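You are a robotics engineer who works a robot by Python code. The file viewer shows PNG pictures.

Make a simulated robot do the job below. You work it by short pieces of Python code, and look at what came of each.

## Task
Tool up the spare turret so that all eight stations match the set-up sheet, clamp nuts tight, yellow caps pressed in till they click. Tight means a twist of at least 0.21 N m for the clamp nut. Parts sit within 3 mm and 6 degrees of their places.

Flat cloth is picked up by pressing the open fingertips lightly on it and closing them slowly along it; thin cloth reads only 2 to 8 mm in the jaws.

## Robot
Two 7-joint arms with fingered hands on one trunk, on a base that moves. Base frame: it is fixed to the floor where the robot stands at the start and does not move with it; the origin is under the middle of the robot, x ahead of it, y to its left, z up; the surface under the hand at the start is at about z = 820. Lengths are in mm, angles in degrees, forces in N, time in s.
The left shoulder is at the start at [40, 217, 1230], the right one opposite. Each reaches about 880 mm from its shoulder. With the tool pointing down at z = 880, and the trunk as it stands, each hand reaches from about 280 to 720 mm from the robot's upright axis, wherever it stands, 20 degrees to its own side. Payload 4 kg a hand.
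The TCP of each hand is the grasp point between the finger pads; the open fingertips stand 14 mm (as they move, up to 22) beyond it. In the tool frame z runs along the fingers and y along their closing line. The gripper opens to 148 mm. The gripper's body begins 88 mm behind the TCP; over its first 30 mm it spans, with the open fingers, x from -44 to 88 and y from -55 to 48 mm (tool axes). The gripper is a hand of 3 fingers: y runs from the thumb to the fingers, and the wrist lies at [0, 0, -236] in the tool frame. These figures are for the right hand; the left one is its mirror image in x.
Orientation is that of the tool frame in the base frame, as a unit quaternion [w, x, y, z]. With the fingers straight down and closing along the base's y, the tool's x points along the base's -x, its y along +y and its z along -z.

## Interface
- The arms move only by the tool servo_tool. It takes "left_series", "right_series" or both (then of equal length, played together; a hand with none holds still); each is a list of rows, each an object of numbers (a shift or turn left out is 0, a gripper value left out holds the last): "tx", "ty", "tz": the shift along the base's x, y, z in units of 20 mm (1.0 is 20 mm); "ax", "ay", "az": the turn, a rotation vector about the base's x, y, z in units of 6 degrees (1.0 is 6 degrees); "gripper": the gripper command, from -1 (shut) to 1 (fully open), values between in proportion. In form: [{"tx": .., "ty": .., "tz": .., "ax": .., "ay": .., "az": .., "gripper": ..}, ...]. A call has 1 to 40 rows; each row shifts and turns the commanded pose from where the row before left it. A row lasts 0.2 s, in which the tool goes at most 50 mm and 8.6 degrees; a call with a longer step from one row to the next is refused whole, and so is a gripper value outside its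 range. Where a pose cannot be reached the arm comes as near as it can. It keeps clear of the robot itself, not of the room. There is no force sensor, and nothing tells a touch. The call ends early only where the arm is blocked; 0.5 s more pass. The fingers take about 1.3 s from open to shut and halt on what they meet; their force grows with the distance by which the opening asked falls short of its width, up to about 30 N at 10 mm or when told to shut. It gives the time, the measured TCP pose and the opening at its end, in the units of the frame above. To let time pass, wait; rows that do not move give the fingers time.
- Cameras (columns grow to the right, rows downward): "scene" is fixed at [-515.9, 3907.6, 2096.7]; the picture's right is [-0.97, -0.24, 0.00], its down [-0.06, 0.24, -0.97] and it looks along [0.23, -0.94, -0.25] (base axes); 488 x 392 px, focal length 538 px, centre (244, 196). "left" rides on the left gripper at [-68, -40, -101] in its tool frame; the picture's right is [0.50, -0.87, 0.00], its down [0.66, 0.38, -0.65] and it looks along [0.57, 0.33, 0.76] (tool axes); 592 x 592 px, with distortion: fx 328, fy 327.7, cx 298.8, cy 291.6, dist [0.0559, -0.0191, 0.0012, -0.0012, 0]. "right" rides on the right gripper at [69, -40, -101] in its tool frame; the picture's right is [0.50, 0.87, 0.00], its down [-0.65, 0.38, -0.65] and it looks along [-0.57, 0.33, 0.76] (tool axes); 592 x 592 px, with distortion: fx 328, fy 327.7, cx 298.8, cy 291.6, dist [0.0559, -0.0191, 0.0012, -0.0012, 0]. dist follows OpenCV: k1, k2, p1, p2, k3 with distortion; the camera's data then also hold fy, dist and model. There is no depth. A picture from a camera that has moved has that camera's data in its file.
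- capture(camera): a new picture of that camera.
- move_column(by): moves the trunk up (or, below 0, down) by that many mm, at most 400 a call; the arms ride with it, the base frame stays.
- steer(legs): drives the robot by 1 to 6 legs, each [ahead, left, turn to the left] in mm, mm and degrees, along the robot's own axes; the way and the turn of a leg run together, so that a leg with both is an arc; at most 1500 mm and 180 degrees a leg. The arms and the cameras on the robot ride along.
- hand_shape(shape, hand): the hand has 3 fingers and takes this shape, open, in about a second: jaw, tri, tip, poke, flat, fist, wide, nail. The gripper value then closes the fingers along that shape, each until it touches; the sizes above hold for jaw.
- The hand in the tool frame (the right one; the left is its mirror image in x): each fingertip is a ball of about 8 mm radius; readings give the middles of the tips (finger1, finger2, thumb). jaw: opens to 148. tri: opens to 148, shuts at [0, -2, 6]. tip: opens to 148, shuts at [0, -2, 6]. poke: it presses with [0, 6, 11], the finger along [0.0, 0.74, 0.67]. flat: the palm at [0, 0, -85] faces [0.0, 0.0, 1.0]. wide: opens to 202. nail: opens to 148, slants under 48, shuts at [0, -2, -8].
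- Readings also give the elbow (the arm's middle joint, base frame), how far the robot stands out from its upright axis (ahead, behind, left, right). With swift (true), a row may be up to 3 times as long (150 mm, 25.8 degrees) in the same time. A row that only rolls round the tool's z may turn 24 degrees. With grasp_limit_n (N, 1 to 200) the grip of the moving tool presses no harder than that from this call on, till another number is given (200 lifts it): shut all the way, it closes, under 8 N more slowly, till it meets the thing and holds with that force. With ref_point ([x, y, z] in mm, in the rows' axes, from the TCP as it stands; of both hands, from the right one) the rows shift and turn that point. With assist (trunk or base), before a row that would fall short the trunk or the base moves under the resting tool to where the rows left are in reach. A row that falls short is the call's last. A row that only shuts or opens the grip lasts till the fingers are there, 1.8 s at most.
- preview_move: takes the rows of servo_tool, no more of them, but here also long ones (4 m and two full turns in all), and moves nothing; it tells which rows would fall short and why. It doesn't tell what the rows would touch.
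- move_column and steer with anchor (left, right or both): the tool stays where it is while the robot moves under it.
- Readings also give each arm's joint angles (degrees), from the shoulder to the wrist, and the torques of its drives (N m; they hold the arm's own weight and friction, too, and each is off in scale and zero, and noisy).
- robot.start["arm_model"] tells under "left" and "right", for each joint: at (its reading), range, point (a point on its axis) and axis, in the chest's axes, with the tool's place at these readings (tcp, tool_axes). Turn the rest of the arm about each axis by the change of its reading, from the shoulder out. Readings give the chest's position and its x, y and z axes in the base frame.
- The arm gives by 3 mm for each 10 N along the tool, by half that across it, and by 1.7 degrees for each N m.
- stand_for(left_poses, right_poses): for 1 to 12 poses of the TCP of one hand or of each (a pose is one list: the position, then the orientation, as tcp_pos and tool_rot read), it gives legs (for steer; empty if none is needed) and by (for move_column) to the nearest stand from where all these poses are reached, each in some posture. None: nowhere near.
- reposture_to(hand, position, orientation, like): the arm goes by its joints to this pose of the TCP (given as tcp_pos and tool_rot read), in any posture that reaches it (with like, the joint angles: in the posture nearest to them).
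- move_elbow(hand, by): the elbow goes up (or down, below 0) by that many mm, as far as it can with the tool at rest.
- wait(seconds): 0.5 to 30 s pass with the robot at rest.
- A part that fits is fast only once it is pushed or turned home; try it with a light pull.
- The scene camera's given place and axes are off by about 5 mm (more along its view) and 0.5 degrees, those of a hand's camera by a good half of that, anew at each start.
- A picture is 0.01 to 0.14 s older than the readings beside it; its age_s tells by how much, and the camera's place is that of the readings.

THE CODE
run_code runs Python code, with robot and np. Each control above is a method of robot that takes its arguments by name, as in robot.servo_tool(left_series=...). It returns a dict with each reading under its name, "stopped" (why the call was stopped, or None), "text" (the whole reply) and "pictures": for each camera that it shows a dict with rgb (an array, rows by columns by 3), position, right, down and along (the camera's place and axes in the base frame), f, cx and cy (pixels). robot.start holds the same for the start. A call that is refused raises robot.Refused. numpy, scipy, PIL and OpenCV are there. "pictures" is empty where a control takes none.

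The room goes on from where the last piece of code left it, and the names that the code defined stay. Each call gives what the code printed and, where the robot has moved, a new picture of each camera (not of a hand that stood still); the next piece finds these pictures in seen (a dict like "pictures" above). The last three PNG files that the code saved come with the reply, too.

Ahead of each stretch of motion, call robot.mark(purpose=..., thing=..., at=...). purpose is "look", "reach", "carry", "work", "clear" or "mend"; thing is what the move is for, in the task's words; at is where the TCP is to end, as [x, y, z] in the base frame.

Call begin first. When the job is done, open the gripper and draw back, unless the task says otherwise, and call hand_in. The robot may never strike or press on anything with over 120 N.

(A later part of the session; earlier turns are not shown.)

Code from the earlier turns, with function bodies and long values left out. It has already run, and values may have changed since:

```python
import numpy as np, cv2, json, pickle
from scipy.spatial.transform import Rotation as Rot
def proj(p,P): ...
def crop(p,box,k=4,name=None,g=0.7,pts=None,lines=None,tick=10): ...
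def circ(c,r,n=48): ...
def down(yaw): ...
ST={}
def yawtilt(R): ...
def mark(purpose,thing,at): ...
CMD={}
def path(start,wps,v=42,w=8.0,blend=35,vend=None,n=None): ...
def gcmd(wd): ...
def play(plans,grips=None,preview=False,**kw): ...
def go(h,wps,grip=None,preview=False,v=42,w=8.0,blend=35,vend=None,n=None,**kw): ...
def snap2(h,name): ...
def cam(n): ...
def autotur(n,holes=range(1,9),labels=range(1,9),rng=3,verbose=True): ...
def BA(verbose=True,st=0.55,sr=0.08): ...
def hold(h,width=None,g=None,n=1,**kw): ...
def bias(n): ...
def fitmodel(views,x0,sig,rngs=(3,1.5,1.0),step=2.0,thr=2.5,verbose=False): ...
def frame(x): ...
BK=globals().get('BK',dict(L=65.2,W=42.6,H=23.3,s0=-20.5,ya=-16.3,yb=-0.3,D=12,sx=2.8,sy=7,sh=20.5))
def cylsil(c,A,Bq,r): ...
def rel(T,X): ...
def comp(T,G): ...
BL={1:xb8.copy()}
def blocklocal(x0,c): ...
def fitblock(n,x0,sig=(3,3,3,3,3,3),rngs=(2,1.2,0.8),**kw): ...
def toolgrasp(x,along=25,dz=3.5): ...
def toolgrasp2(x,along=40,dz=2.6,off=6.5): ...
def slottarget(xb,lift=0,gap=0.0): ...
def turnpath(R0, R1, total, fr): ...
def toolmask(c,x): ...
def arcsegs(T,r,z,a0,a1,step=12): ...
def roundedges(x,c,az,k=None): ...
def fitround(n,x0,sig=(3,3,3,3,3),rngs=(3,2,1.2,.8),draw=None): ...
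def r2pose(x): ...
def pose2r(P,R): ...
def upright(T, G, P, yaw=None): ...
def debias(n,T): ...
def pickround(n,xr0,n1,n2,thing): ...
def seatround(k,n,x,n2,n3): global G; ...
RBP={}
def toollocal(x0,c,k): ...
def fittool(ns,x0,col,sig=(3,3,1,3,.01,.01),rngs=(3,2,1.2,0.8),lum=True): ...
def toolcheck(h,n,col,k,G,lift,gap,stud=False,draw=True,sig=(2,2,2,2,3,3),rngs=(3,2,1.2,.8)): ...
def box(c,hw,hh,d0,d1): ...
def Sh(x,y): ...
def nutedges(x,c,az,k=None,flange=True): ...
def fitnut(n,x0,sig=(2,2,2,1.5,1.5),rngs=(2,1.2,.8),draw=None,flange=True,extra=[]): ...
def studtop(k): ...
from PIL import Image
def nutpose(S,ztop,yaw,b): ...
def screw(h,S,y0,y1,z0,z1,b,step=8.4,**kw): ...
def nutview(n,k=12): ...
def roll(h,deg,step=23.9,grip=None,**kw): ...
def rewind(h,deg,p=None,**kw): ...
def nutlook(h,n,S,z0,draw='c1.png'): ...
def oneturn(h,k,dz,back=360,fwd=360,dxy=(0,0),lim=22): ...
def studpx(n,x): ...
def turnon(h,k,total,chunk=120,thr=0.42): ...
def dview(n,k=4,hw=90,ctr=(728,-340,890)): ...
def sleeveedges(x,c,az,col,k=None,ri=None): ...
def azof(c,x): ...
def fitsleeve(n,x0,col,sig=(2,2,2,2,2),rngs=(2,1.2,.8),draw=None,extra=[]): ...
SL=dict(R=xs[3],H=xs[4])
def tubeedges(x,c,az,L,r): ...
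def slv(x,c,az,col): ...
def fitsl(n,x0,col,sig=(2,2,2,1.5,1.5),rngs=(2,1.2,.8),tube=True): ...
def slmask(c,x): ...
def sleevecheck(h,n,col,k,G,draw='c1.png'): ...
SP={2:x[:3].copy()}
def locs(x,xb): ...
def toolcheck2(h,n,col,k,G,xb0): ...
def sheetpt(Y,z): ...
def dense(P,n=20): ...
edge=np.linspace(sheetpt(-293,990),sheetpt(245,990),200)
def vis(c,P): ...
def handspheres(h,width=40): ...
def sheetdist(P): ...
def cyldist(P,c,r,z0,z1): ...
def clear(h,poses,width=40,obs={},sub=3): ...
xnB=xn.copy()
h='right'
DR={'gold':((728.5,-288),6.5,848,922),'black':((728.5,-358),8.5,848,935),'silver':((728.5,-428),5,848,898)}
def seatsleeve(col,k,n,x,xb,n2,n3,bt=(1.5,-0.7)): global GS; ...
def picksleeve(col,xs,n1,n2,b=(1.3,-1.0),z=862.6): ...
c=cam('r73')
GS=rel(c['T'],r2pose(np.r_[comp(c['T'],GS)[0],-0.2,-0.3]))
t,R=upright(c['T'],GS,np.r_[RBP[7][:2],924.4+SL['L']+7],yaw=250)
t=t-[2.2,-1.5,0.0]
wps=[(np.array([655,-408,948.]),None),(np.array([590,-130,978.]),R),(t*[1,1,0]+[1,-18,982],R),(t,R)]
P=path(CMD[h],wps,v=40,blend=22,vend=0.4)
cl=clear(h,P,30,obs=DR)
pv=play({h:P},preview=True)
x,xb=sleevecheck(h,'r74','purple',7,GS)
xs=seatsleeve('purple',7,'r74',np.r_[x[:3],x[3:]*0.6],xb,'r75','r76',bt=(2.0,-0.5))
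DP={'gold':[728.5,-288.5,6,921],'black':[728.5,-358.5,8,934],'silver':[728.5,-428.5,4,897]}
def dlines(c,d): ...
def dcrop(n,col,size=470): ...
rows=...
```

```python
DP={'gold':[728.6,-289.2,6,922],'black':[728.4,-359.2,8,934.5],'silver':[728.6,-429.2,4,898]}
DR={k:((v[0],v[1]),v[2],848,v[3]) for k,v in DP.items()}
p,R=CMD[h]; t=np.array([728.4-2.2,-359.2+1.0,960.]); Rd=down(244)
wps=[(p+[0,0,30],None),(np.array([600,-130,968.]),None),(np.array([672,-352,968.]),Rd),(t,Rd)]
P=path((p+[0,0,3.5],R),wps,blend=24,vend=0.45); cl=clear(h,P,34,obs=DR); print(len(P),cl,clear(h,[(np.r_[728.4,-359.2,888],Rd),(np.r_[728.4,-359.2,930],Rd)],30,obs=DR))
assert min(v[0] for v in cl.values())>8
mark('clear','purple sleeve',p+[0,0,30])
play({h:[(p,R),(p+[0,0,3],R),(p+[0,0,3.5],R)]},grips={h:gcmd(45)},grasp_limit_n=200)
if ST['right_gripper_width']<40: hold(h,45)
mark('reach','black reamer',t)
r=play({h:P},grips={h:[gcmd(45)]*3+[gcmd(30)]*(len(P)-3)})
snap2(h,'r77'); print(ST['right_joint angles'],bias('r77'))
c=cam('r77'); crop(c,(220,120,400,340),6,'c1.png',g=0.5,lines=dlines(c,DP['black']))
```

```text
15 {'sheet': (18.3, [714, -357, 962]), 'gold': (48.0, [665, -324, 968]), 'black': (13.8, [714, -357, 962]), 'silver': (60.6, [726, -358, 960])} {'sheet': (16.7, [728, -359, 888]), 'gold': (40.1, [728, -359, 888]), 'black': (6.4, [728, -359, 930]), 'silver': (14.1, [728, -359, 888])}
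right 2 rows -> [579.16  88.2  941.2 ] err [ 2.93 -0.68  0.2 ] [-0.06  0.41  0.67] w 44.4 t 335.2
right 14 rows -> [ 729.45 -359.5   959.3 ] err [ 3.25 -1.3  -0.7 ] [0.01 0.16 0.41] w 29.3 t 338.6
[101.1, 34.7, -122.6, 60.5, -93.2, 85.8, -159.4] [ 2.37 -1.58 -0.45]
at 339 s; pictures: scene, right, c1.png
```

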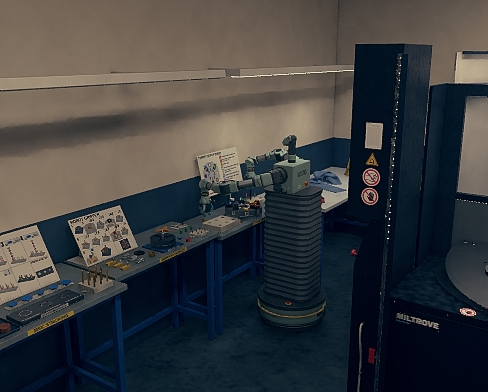

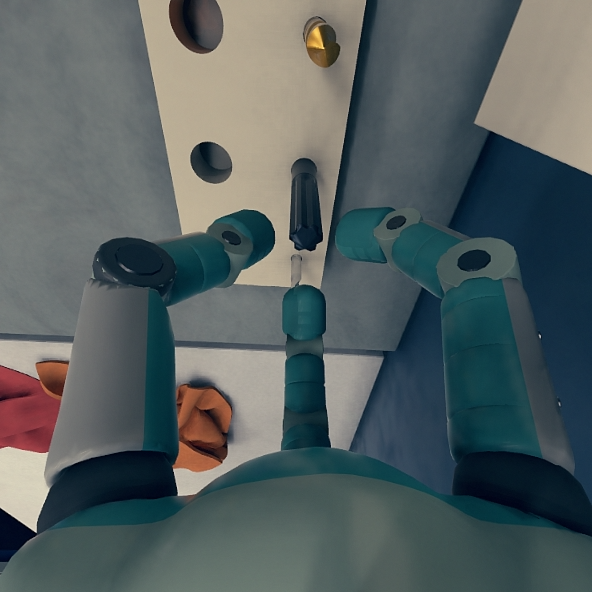

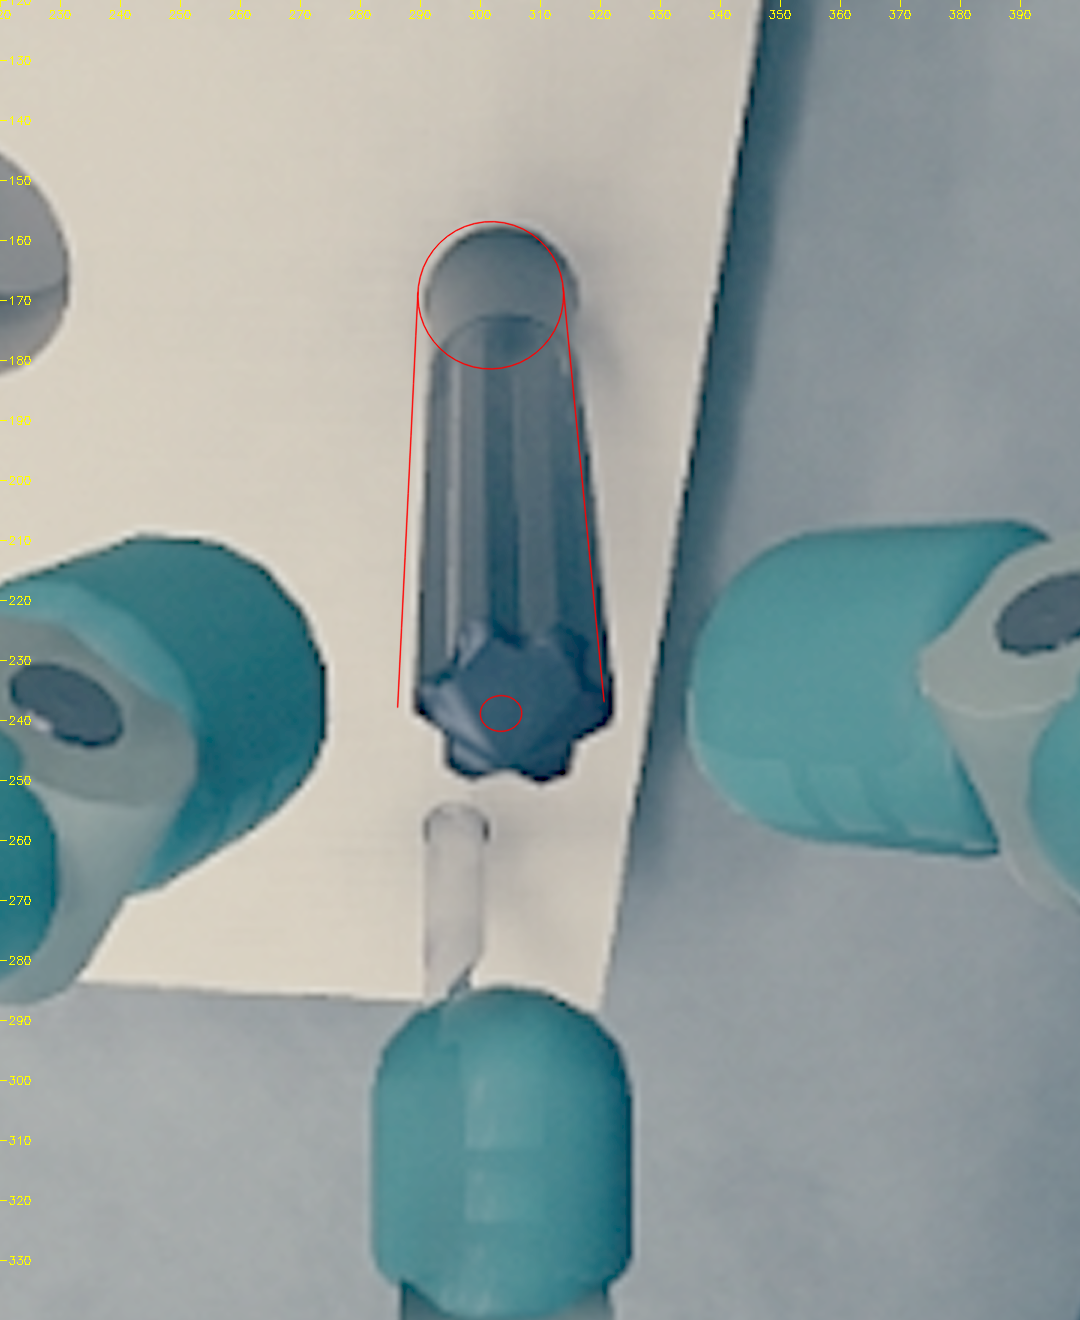

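```python
h='left'
t=np.array([730.4,308.0,835.9])-[1.0,0.6,1.3]
mark('reach','far clamp nut',t)
go(h,[(t+[0,0,22],None),(t,None)],v=15,blend=7,vend=0.35)
snap2(h,'l52'); c=cam('l52'); xn=fitnut('l52',xnB,sig=(2,2,1,.05,.05),draw='c1.png'); print(bias('l52'),c['tips'].tolist())
```

```text
left 5 rows -> [732.59 308.14 835.8 ] err [3.19 0.74 1.2 ] [-0.13  0.32  0.27] w 41.4 t 340.2
l52 nut [731.01 307.8  834.43  -0.    -0.03] {'n': 129, 'tot': 138, 'inl': 0.8, 'rms': 0.61} tool [0.18 0.23 1.01]
[1.36 0.53 0.83] [[-25.7, 13.5, 5.9], [25.5, 14.8, 6.3], [-0.1, -29.0, 5.8]]
at 340 s; pictures: scene, left, c1.png
```

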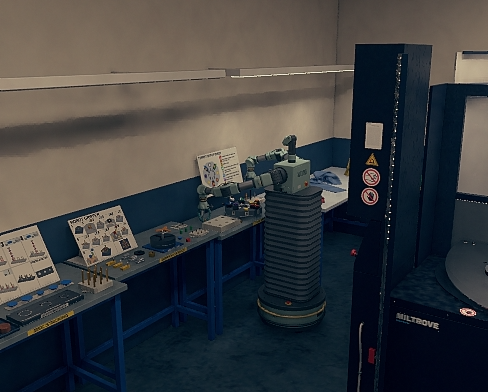

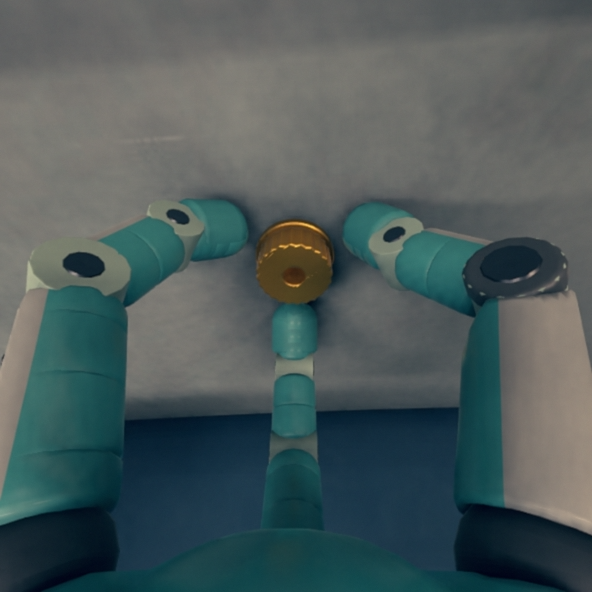

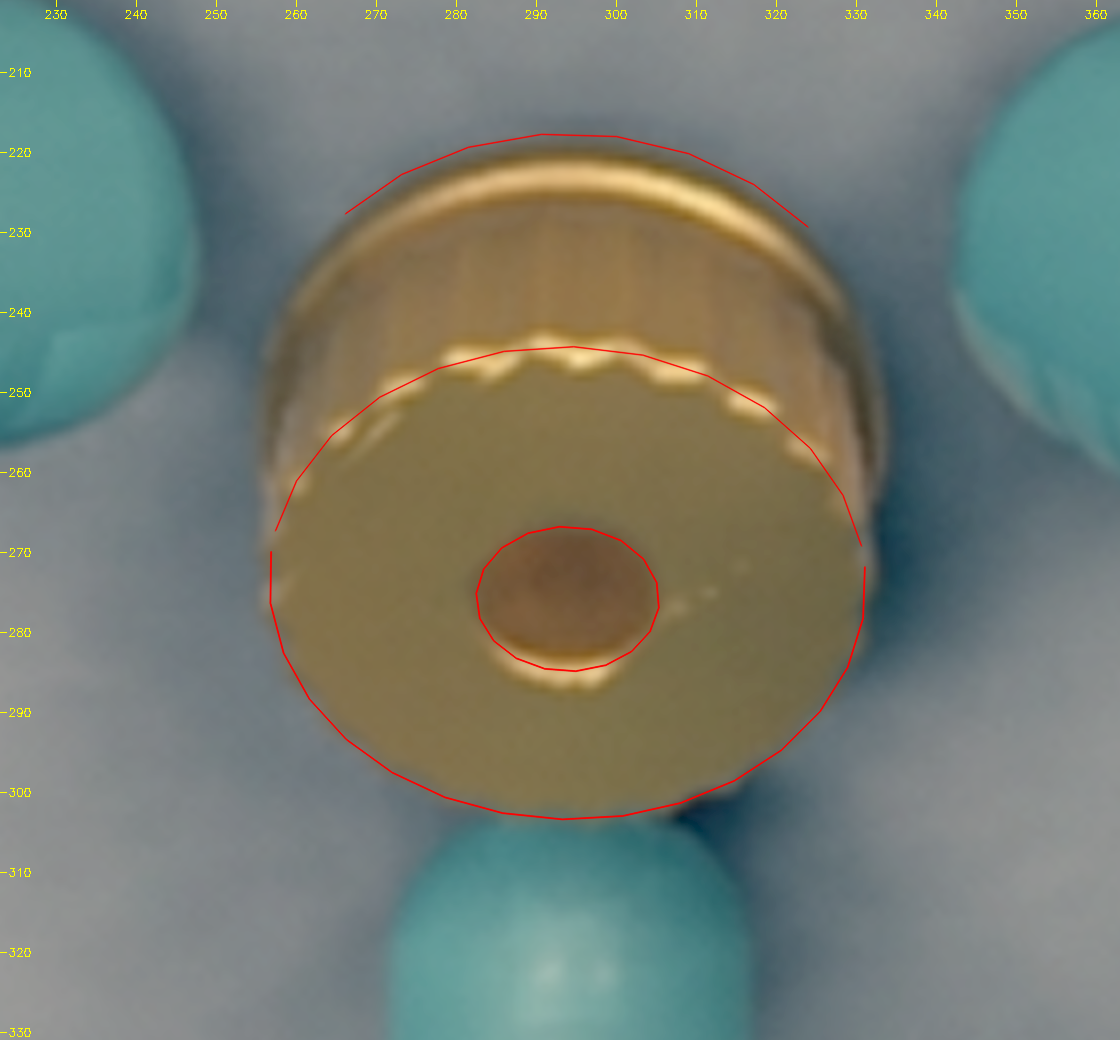

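```python
hold(h,g=-1,grasp_limit_n=22)
p,R=CMD[h]; S6=studtop(6); Rn=down(220)
G=(np.array([0,0.3,1.2]),Rot.from_euler('x',180,degrees=True))
t=np.r_[S6[:2],932.7+15.8+8+1.2]-[1.3,1.0,1.2]
wps=[(p+[0,0,30],None),(np.array([668,292,935.]),down(208)),(np.array([650,150,966.]),down(215)),(t*[1,1,0]+[0,10,966],Rn),(t,Rn)]
P=path(CMD[h],wps,v=36,blend=20,vend=0.4); cl=clear(h,P,25); print(len(P),cl)
pv=play({h:P},preview=True)
assert cl['sheet'][0]>9 and 'every row' in pv['text'] and 21<ST['left_gripper_width']<29
mark('carry','clamp nut to the stud of station 6',t)
r=play({h:P})
snap2(h,'l53'); autotur('l53'); BA(0); c=cam('l53')
x=fitnut('l53',np.r_[comp(c['T'],G)[0],0,0],sig=(2,2,1,.1,.1),draw='c1.png')
print('bias',bias('l53'),c['tips'].tolist(),ST['left_joint angles'],ST["left joints allow a turn about the tool's z of"],ST['left_joint torques'])
xb=fitblock('l53',np.r_[BL[6][:4],0,0],sig=(1,1,.3,.5,.02,.02),rngs=(1.5,1.0,.8),stud=False)
sb=frame(np.r_[xb[:4],0,0])((BK['sx'],BK['sy'],0)); print(sb,S6)
crop(c,(200,80,400,310),5,'c2.png',g=0.5,lines=list(frame(xb)(blocklocal(xb,c)))+[circ(sb,3.95)])
```

```text
left grip -> 23.0 [[-17.4, 10.0, 6.2], [16.1, 8.7, 6.1], [0.3, -18.5, 6.7]] None t 342.1
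13 {'sheet': (13.3, [729, 307, 835])}
12 rows; every row is in reach
left fingertips at the last pose, as now bent (base frame): [[622.0, -185.0, 952.0], [653.0, -174.0, 952.0], [629.0, -153.0, 952.0]]
left 12 rows -> [655.59  56.85 958.8 ] err [2.67 1.   2.3 ] [-0.17  0.3   0.28] w 23.1 t 345.4
l53 turret marks ['L5', 'L6']
l53 nut [653.34  54.8  957.96   0.03  -0.05] {'n': 121, 'tot': 138, 'inl': 0.83, 'rms': 0.54} tool [-0.79 -0.03 -0.24]
bias [ 1.04 -0.57  1.22] [[-17.4, 10.0, 6.2], [14.7, 10.0, 6.2], [0.1, -18.8, 5.1]] [78.3, 19.3, -76.3, 84.3, -143.9, 121.7, 151.0] [340.0, -30.0] [19.93, 1.32, 4.39, 2.03, -0.31, -0.12, 0.0]
l53 block [657.13  50.25 912.    46.     0.    -0.  ] {'n': 175, 'tot': 327, 'inl': 0.82, 'rms': 0.6}
[654.18  57.27 912.  ] [654.22  56.85 932.5 ]
at 345 s; pictures: scene, left, c1.png, c2.png
```

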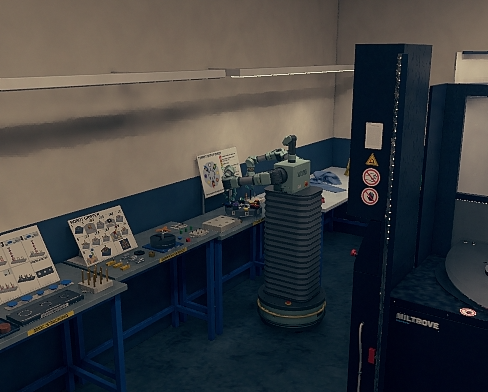

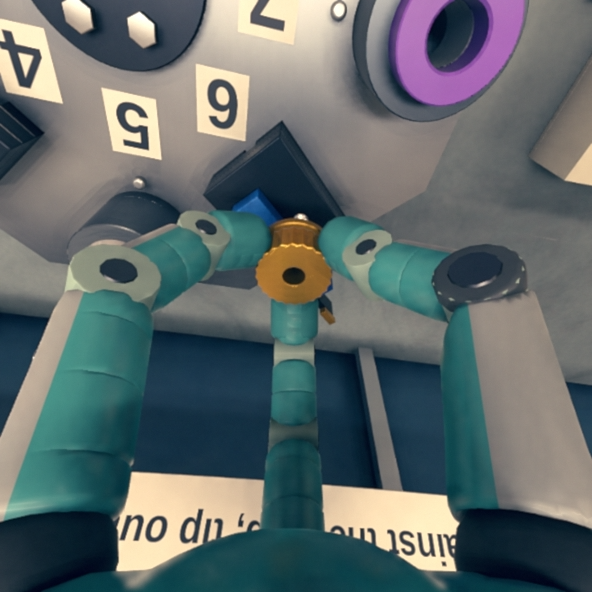

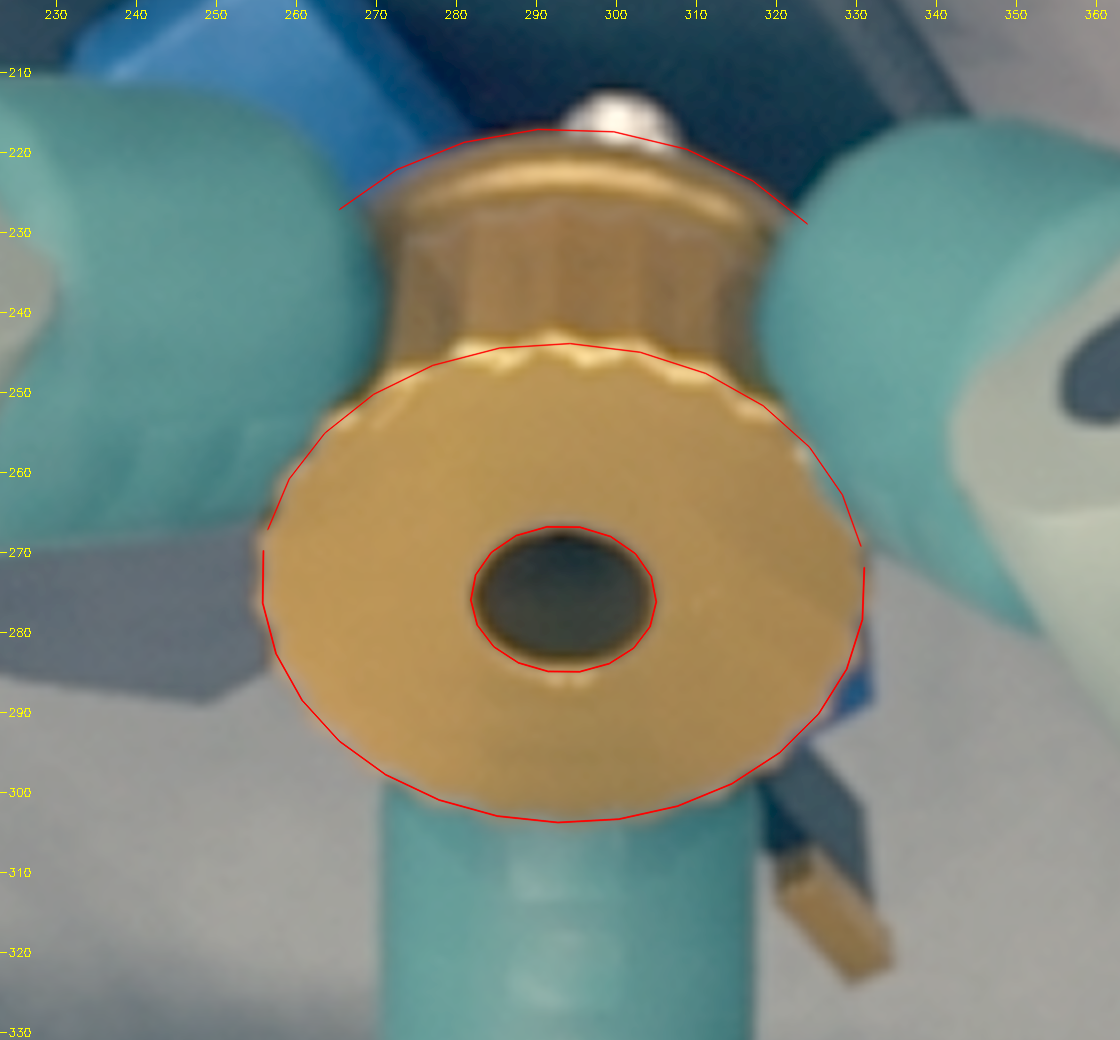

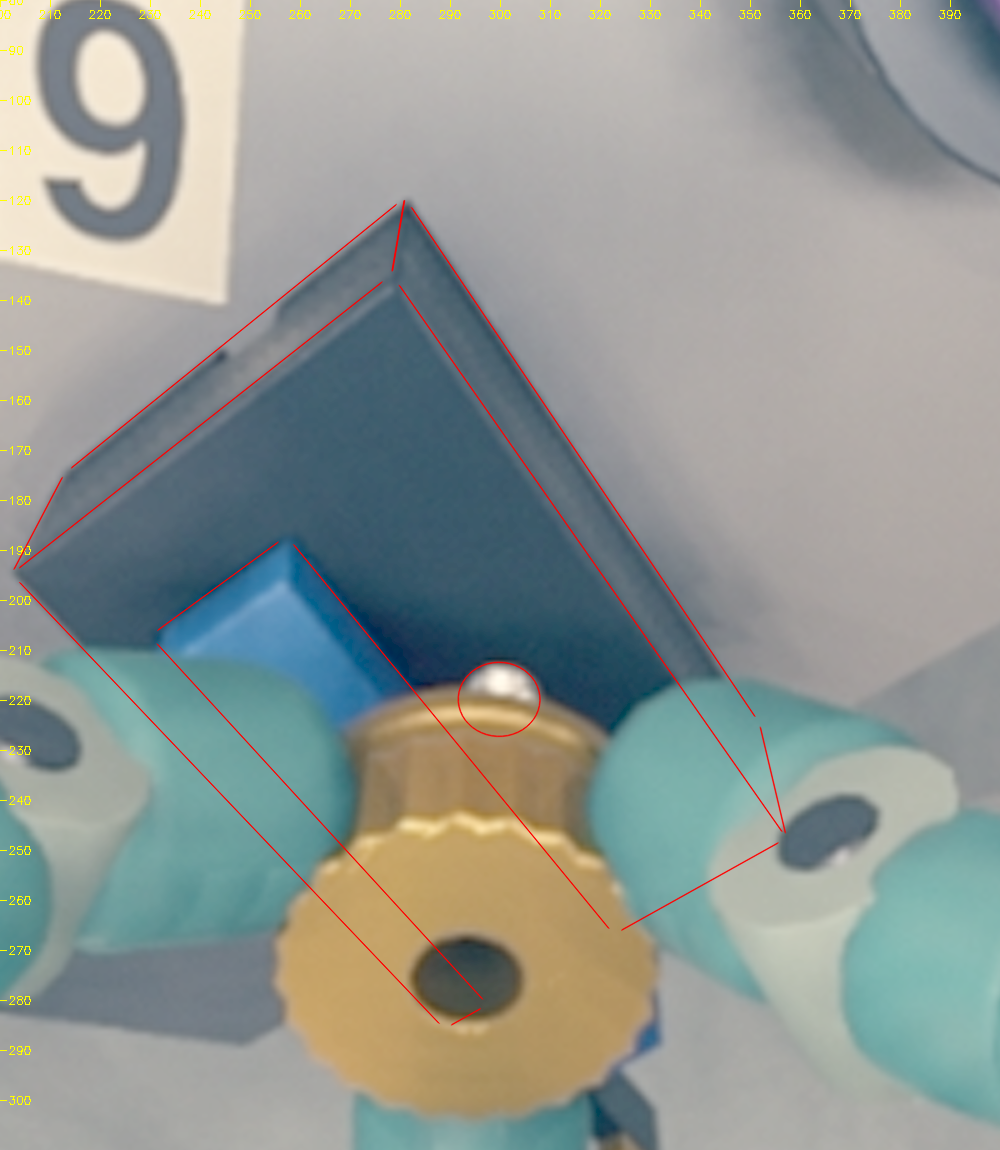

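```python
S6=np.array([654.2,57.3,932.5]); b53=np.array([1.3,0.0,1.2])
G=(np.array([-0.5,0.1,0.4]),G[1])
mark('carry','clamp nut onto the stud of station 6',nutpose(S6,939,240,b53)[0])
go(h,[nutpose(S6,951.5,238,b53)],v=4,w=7,blend=0,vend=0.8)
snap2(h,'l54'); autotur('l54'); BA(0); c=cam('l54')
xb=fitblock('l54',np.r_[xb[:4],0,0],sig=(1,1,.3,.3,.02,.02),rngs=(1.5,1.0,.8),stud=False)
sb=frame(np.r_[xb[:4],0,0])((BK['sx'],BK['sy'],0)); nc=comp(c['T'],G)[0]; print('stud',sb,'nut',nc,'bias',bias('l54'))
x=fitnut('l54',np.r_[nc,0,0],sig=(2,2,.3,.1,.1))
crop(c,(200,80,400,310),5,'c2.png',g=0.5,lines=list(frame(xb)(blocklocal(xb,c)))+[circ(sb,3.95)])
```

```text
left 4 rows -> [655.68  58.38 952.2 ] err [2.6 0.6 1.5] [ 0.16 -0.02 -0.08] w 23.1 t 346.6
l54 turret marks ['L5', 'L6']
l54 block [657.08  50.35 912.65  45.51   0.01   0.01] {'n': 184, 'tot': 327, 'inl': 0.86, 'rms': 0.37}
stud [654.19  57.39 912.65] nut [654.52  57.71 951.76] bias [1.62 0.41 1.47]
l54 nut [654.86  57.96 951.91   0.04  -0.06] {'n': 121, 'tot': 138, 'inl': 0.85, 'rms': 0.5} tool [-0.11  0.25  0.25]
at 347 s; pictures: scene, left, c2.png
```

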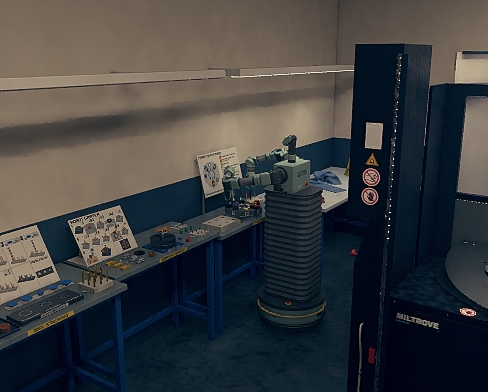

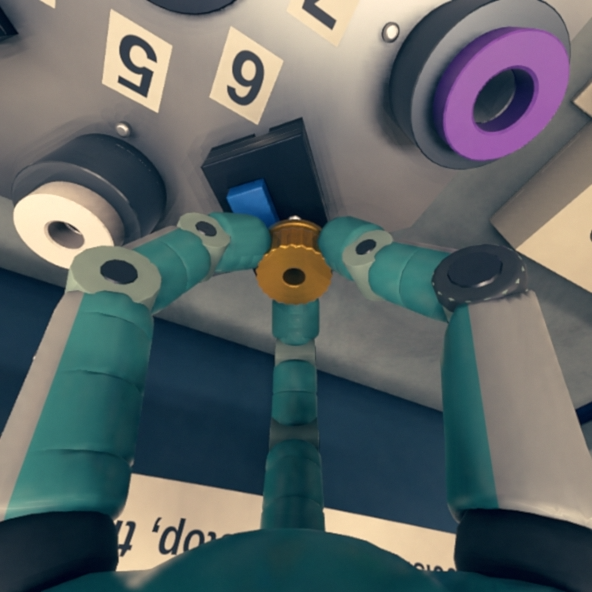

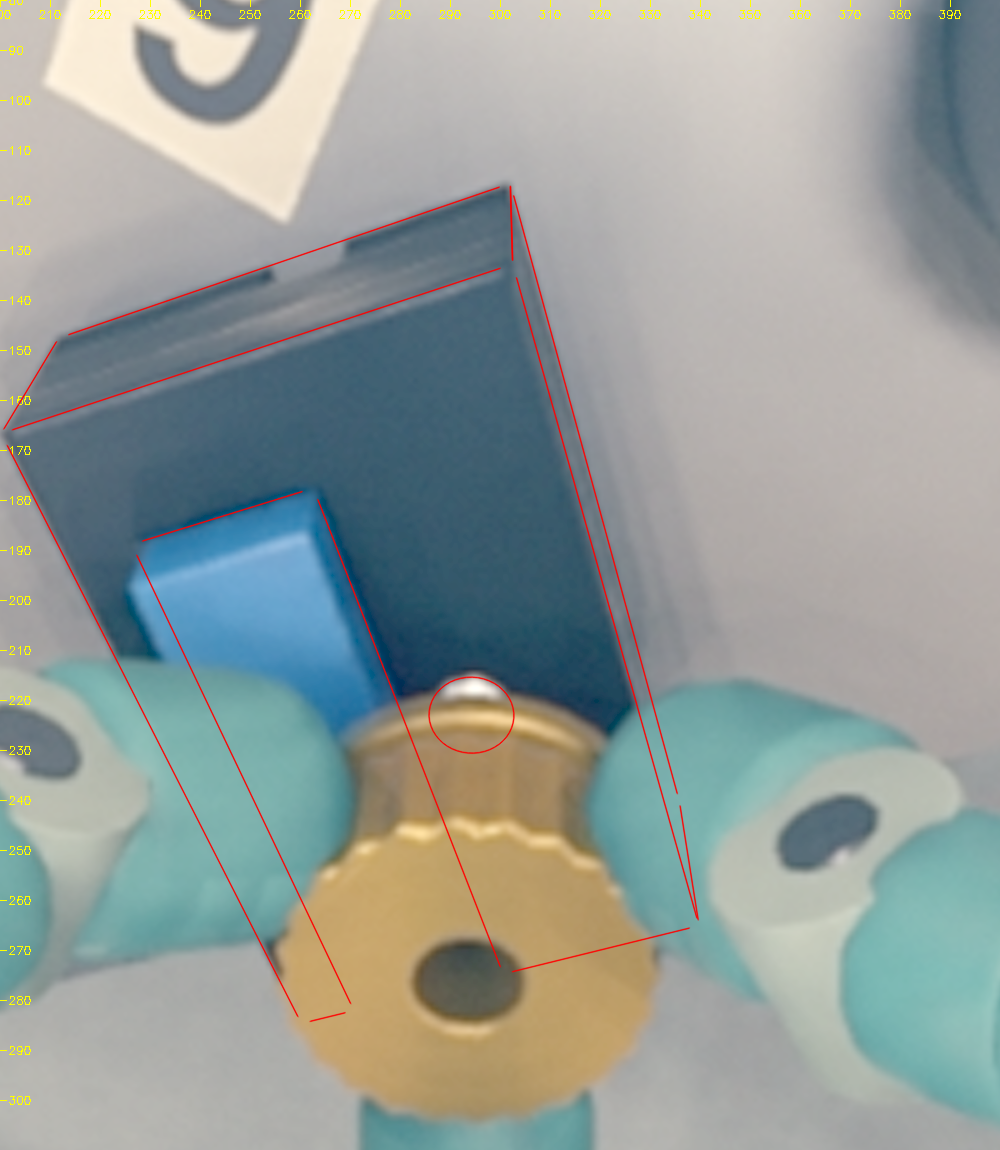

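```python
def nutdown(h,d,b,n1,n2,S,z1=944.5,z2=938.8,ztop=None):
    p,R=CMD[h]; p1=p+[d[0],d[1],-1.2]; p2=p+[d[0],d[1],z1-ztop]
    go(h,[(p1,None),(p2,None)],v=3,blend=0,vend=1.0)
    q=snap2(h,n1); cm=q['cmd']; q['cmd']=None; autotur(n1); BA(0); c=cam(n1); lag=c['T'][0]-cm[0]-b; print('lag',lag,ST[h+'_joint torques'])
    if lag[2]>1.8: print('resisting'); return None
    go(h,[(p2+[0,0,z2-z1],None)],v=3,blend=0,vend=0.8)
    x=nutlook(h,n2,S,941.5); print(ST[h+'_joint torques']); return x
x=nutdown(h,(-0.45,-0.4),bias('l54'),'l55','l56',S6,ztop=951.8)
```

```text
left 4 rows -> [654.57  58.5  945.3 ] err [1.94 1.13 1.9 ] [ 0.25  0.06 -0.08] w 23.0 t 347.9
l55 turret marks ['L5', 'L6']
lag [-0.12  0.56  0.37] [19.84, 1.62, 4.44, 2.74, -0.4, -0.07, 0.13]
left 3 rows -> [654.53  57.43 941.9 ] err [1.9  0.05 4.2 ] [ 0.16 -0.02 -0.19] w 23.1 t 348.7
l56 turret marks ['L5', 'L6']
T-cmd [1.45 0.4  4.12] [654.08  57.78 941.82] yaw lag [ 0.14 -0.05 -0.16]
l56 nut [653.92  57.27 942.22  -0.    -0.05] {'n': 121, 'tot': 138, 'inl': 0.84, 'rms': 0.56} tool [-0.52  0.13 -0.4 ]
[17.4, 1.34, 3.99, 2.45, -0.43, -0.05, -0.06]
at 349 s; pictures: scene, left, c1.png
```

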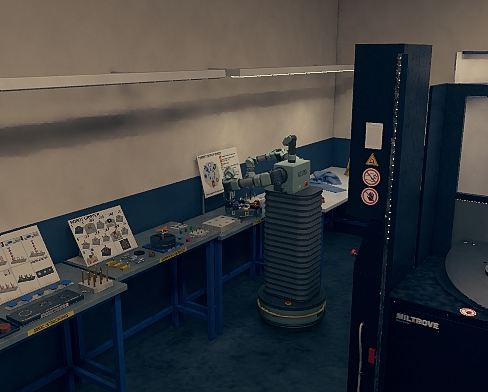

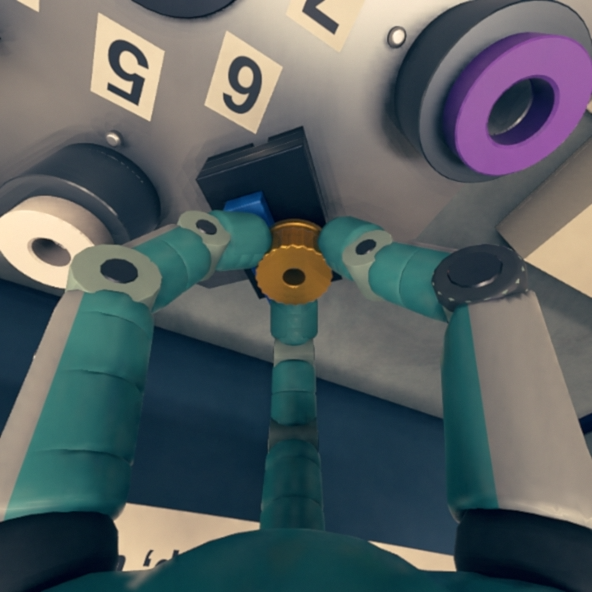

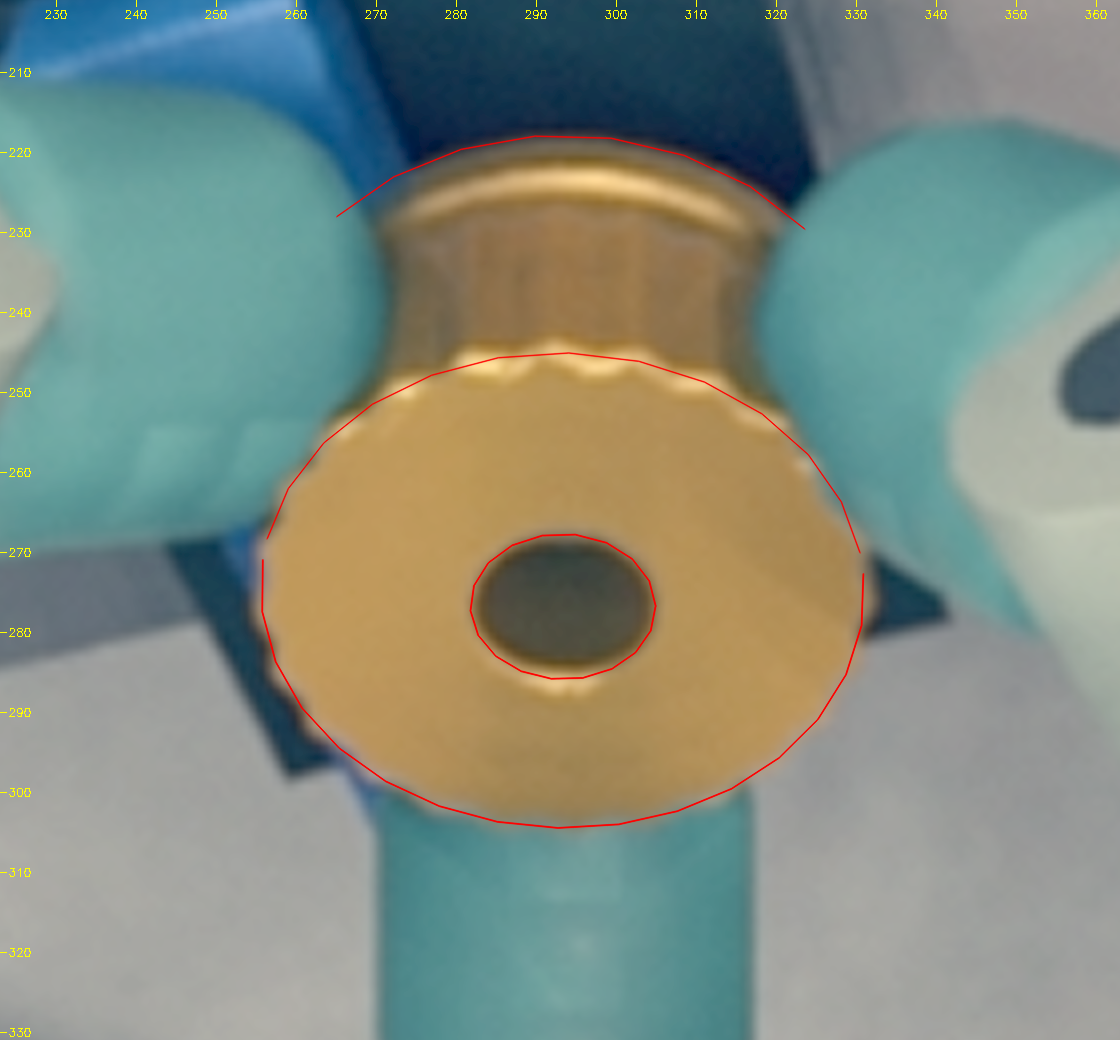

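```python
def edgefit(ns):
    V=[]
    for n,(ya,yb) in ns.items():
        c=cam(n); m=np.zeros((592,592),bool); V.append((dict(c,mask=m),lambda x,ya=ya,yb=yb:[(np.array([x[0],y,x[1]]),np.array([x[0],y+4,x[1]])) for y in np.arange(ya,yb,4)]))
    return fitmodel(V,np.array([757.5,990.]),(3,3),rngs=(4,2,1.2),step=1.5)
for n in ['l53','l54','l56','r68','r77']:
    c=cam(n); v=vis(c,edge); u=proj(c,v) if len(v) else []
    print(n,[(int(a[1]),int(b[0]),int(b[1])) for a,b in list(zip(v,u))[::8]])
ims=[crop(cam(n),(100,420,480,592),3,None,g=0.7,lines=[vis(cam(n),edge)],tick=20) for n in ['l53','l56']]
Image.fromarray(np.vstack(ims)).save('c1.png')
print(ST['left_joint angles'],ST["left joints allow a turn about the tool's z of"])
```

```text
l53 [(-57, 3, 464), (-36, 56, 467), (-14, 106, 470), (7, 155, 472), (28, 202, 475), (50, 247, 478), (71, 290, 481), (93, 332, 485), (115, 373, 488), (136, 413, 492), (158, 452, 495), (180, 490, 499), (201, 528, 503), (223, 565, 506)]
l54 [(-14, 2, 451), (7, 65, 462), (28, 121, 471), (50, 172, 479), (71, 218, 487), (93, 260, 495), (115, 298, 502), (136, 334, 509), (158, 367, 515), (180, 398, 522), (201, 428, 528), (223, 455, 533), (245, 481, 539)]
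l56 [(-9, 2, 484), (12, 67, 493), (34, 126, 501), (55, 178, 508), (77, 225, 515), (99, 269, 522), (120, 308, 528), (142, 345, 535), (163, 379, 541), (185, 411, 546), (207, 441, 551), (228, 469, 556)]
r68 [(-293, 216, 535), (-271, 225, 528), (-249, 234, 520), (-228, 245, 512), (-206, 257, 503), (-184, 269, 493), (-163, 284, 482), (-141, 300, 469), (-119, 318, 456), (-98, 338, 440), (-76, 361, 422), (-55, 389, 402), (-33, 421, 378), (-11, 459, 349), (9, 506, 315), (31, 566, 271)]
r77 [(-293, 475, 113)]
[75.0, 19.1, -73.8, 84.2, -148.5, 123.2, 166.8] [360.0, -10.0]
at 349 s; pictures: c1.png
```

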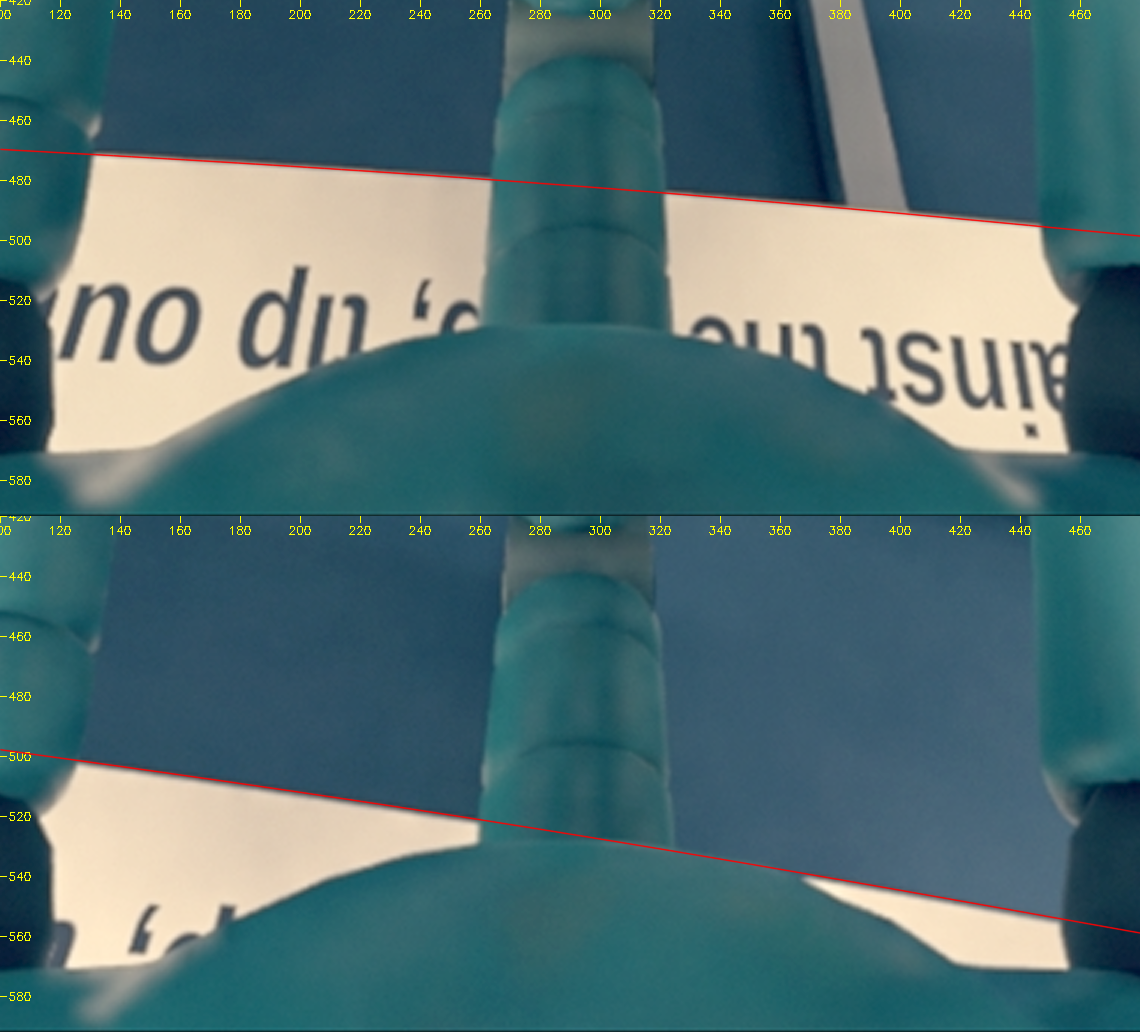

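```python
mark('work','turn the clamp nut of station 6 tight',CMD[h][0])
roll(h,-208); print(ST['stands out'],ST['robot x, y, heading'])
roll(h,-146)
x=nutlook(h,'l57',S6,941)
```

```text
left 9 rows -> [655.51  57.67 941.1 ] err [2.88 0.3  3.4 ] [ 0.21  0.1  -0.02] w 23.5 t 351.0
  J7 -24.5 tq [19.41, 0.29, 4.09, -1.18, -0.78, -0.4, 0.07] allow [150.0, -220.0] [[-15.5, 9.9, 6.4], [17.2, 8.7, 6.0], [-0.2, -18.0, 5.3]]
[678.0, 276.0, 381.0, 481.0] [96.7, -60.9, -19.3]
left 7 rows -> [655.92  57.4  939.7 ] err [3.29 0.02 2.  ] [ 0.16 -0.01 -0.1 ] w 24.3 t 352.9
  J7 -166.8 tq [20.38, -0.64, 4.45, -1.08, -0.37, -0.39, 0.05] allow [0.0, -360.0] [[-16.0, 8.9, 5.7], [16.3, 8.9, 5.9], [0.3, -19.0, 5.0]]
l57 turret marks ['L5', 'L6']
T-cmd [ 1.98 -0.13  2.42] [654.61  57.25 940.12] yaw lag [ 0.13 -0.01 -0.04]
l57 nut [654.33  57.25 941.02  -0.01  -0.04] {'n': 121, 'tot': 138, 'inl': 0.88, 'rms': 0.5} tool [-0.12 -0.25 -0.9 ]
at 353 s; pictures: scene, left, c1.png
```

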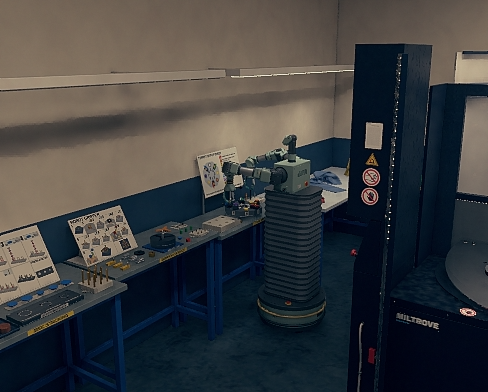

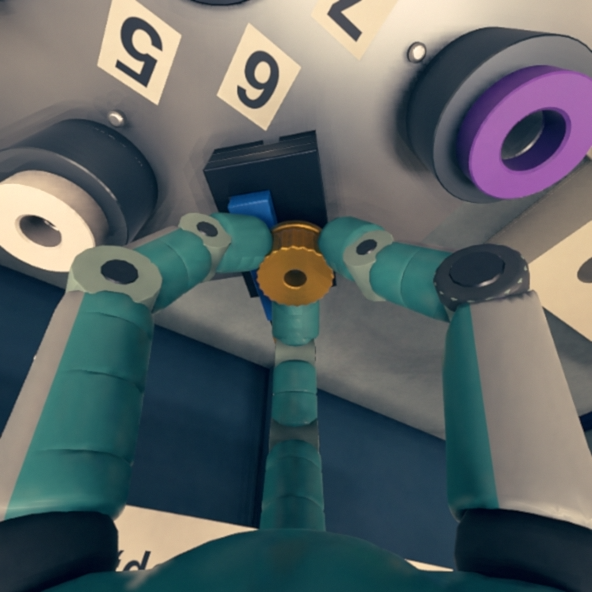

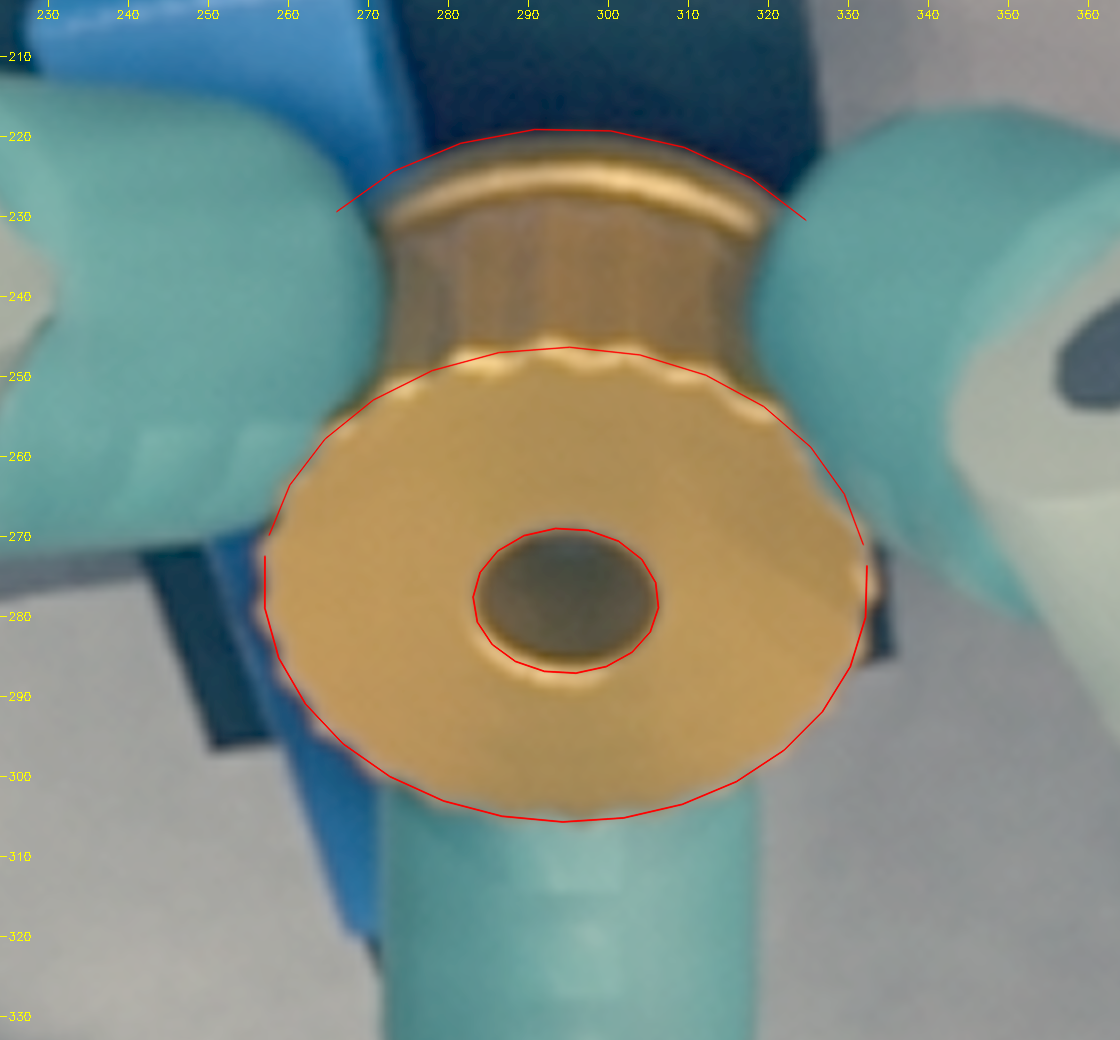

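```python
oneturn(h,6,+1.5,back=354,fwd=354)
x=nutlook(h,'l58',S6,939.8,draw=None)
assert abs(ST['left_joint torques'][-1]-0.04)<0.17 and x[2]<940.5
oneturn(h,6,-1.1,back=354,fwd=354)
x=nutlook(h,'l59',S6,938.6)
```

```text
left grip -> 37.3 [[-24.1, 13.1, 5.9], [22.7, 13.5, 6.3], [0.4, -25.5, 6.3]] None t 354.1
left 16 rows -> [656.25  57.09 941.4 ] err [ 3.62 -0.28  2.2 ] [0.02 0.16 0.28] w 37.4 t 357.9
  J7 166.8 tq [19.79, -0.07, 4.85, 2.78, -0.26, -0.12, -0.04] allow [360.0, -10.0]
left grip -> 24.5 [[-16.5, 9.5, 4.2], [15.9, 10.1, 4.8], [0.1, -18.7, 4.2]] None t 359.7
left 15 rows -> [654.9   59.05 941.3 ] err [2.27 1.67 2.1 ] [-0.16  0.01  0.31] w 23.8 t 364.2
  J7 -166.4 tq [23.92, 2.1, 5.7, -1.31, -0.37, 0.21, 0.03] allow [0.0, -360.0] [[-16.4, 10.0, 4.5], [16.7, 9.1, 5.0], [0.1, -18.7, 4.2]]
l58 turret marks ['L5', 'L6']
T-cmd [1.31 0.46 1.08] [653.94  57.84 940.28] yaw lag [-0.11  0.01  0.25]
l58 nut [653.94  57.59 939.87   0.01  -0.05] {'n': 119, 'tot': 138, 'inl': 0.92, 'rms': 0.49} tool [-0.23  0.11  0.42]
left grip -> 36.6 [[-21.9, 12.8, 5.1], [22.0, 13.0, 5.5], [-0.5, -25.4, 5.7]] None t 366.1
left 16 rows -> [654.16  58.46 939.8 ] err [1.53 1.08 1.7 ] [-0.07  0.09  0.28] w 36.6 t 369.8
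  J7 170.0 tq [20.42, 1.23, 4.69, 2.5, -0.4, 0.01, 0.02] allow [350.0, -10.0]
left grip -> 24.9 [[-17.0, 9.7, 6.0], [17.3, 8.8, 5.3], [0.5, -18.5, 4.8]] None t 371.0
left 15 rows -> [654.92  57.25 939.  ] err [ 2.29 -0.13  0.9 ] [0.   0.   0.31] w 23.8 t 374.7
  J7 -166.0 tq [21.6, -1.01, 4.73, -1.37, -0.27, -0.16, 0.08] allow [0.0, -360.0] [[-17.3, 8.4, 6.0], [16.1, 8.0, 4.6], [0.7, -18.6, 5.2]]
l59 turret marks ['L5', 'L6']
T-cmd [1.99 0.37 0.75] [654.62  57.75 938.85] yaw lag [-0.03  0.02  0.38]
l59 nut [654.12  57.54 938.98   0.02  -0.05] {'n': 122, 'tot': 138, 'inl': 0.91, 'rms': 0.48} tool [-0.41 -0.35 -0.13]
at 375 s; pictures: scene, c1.png
```

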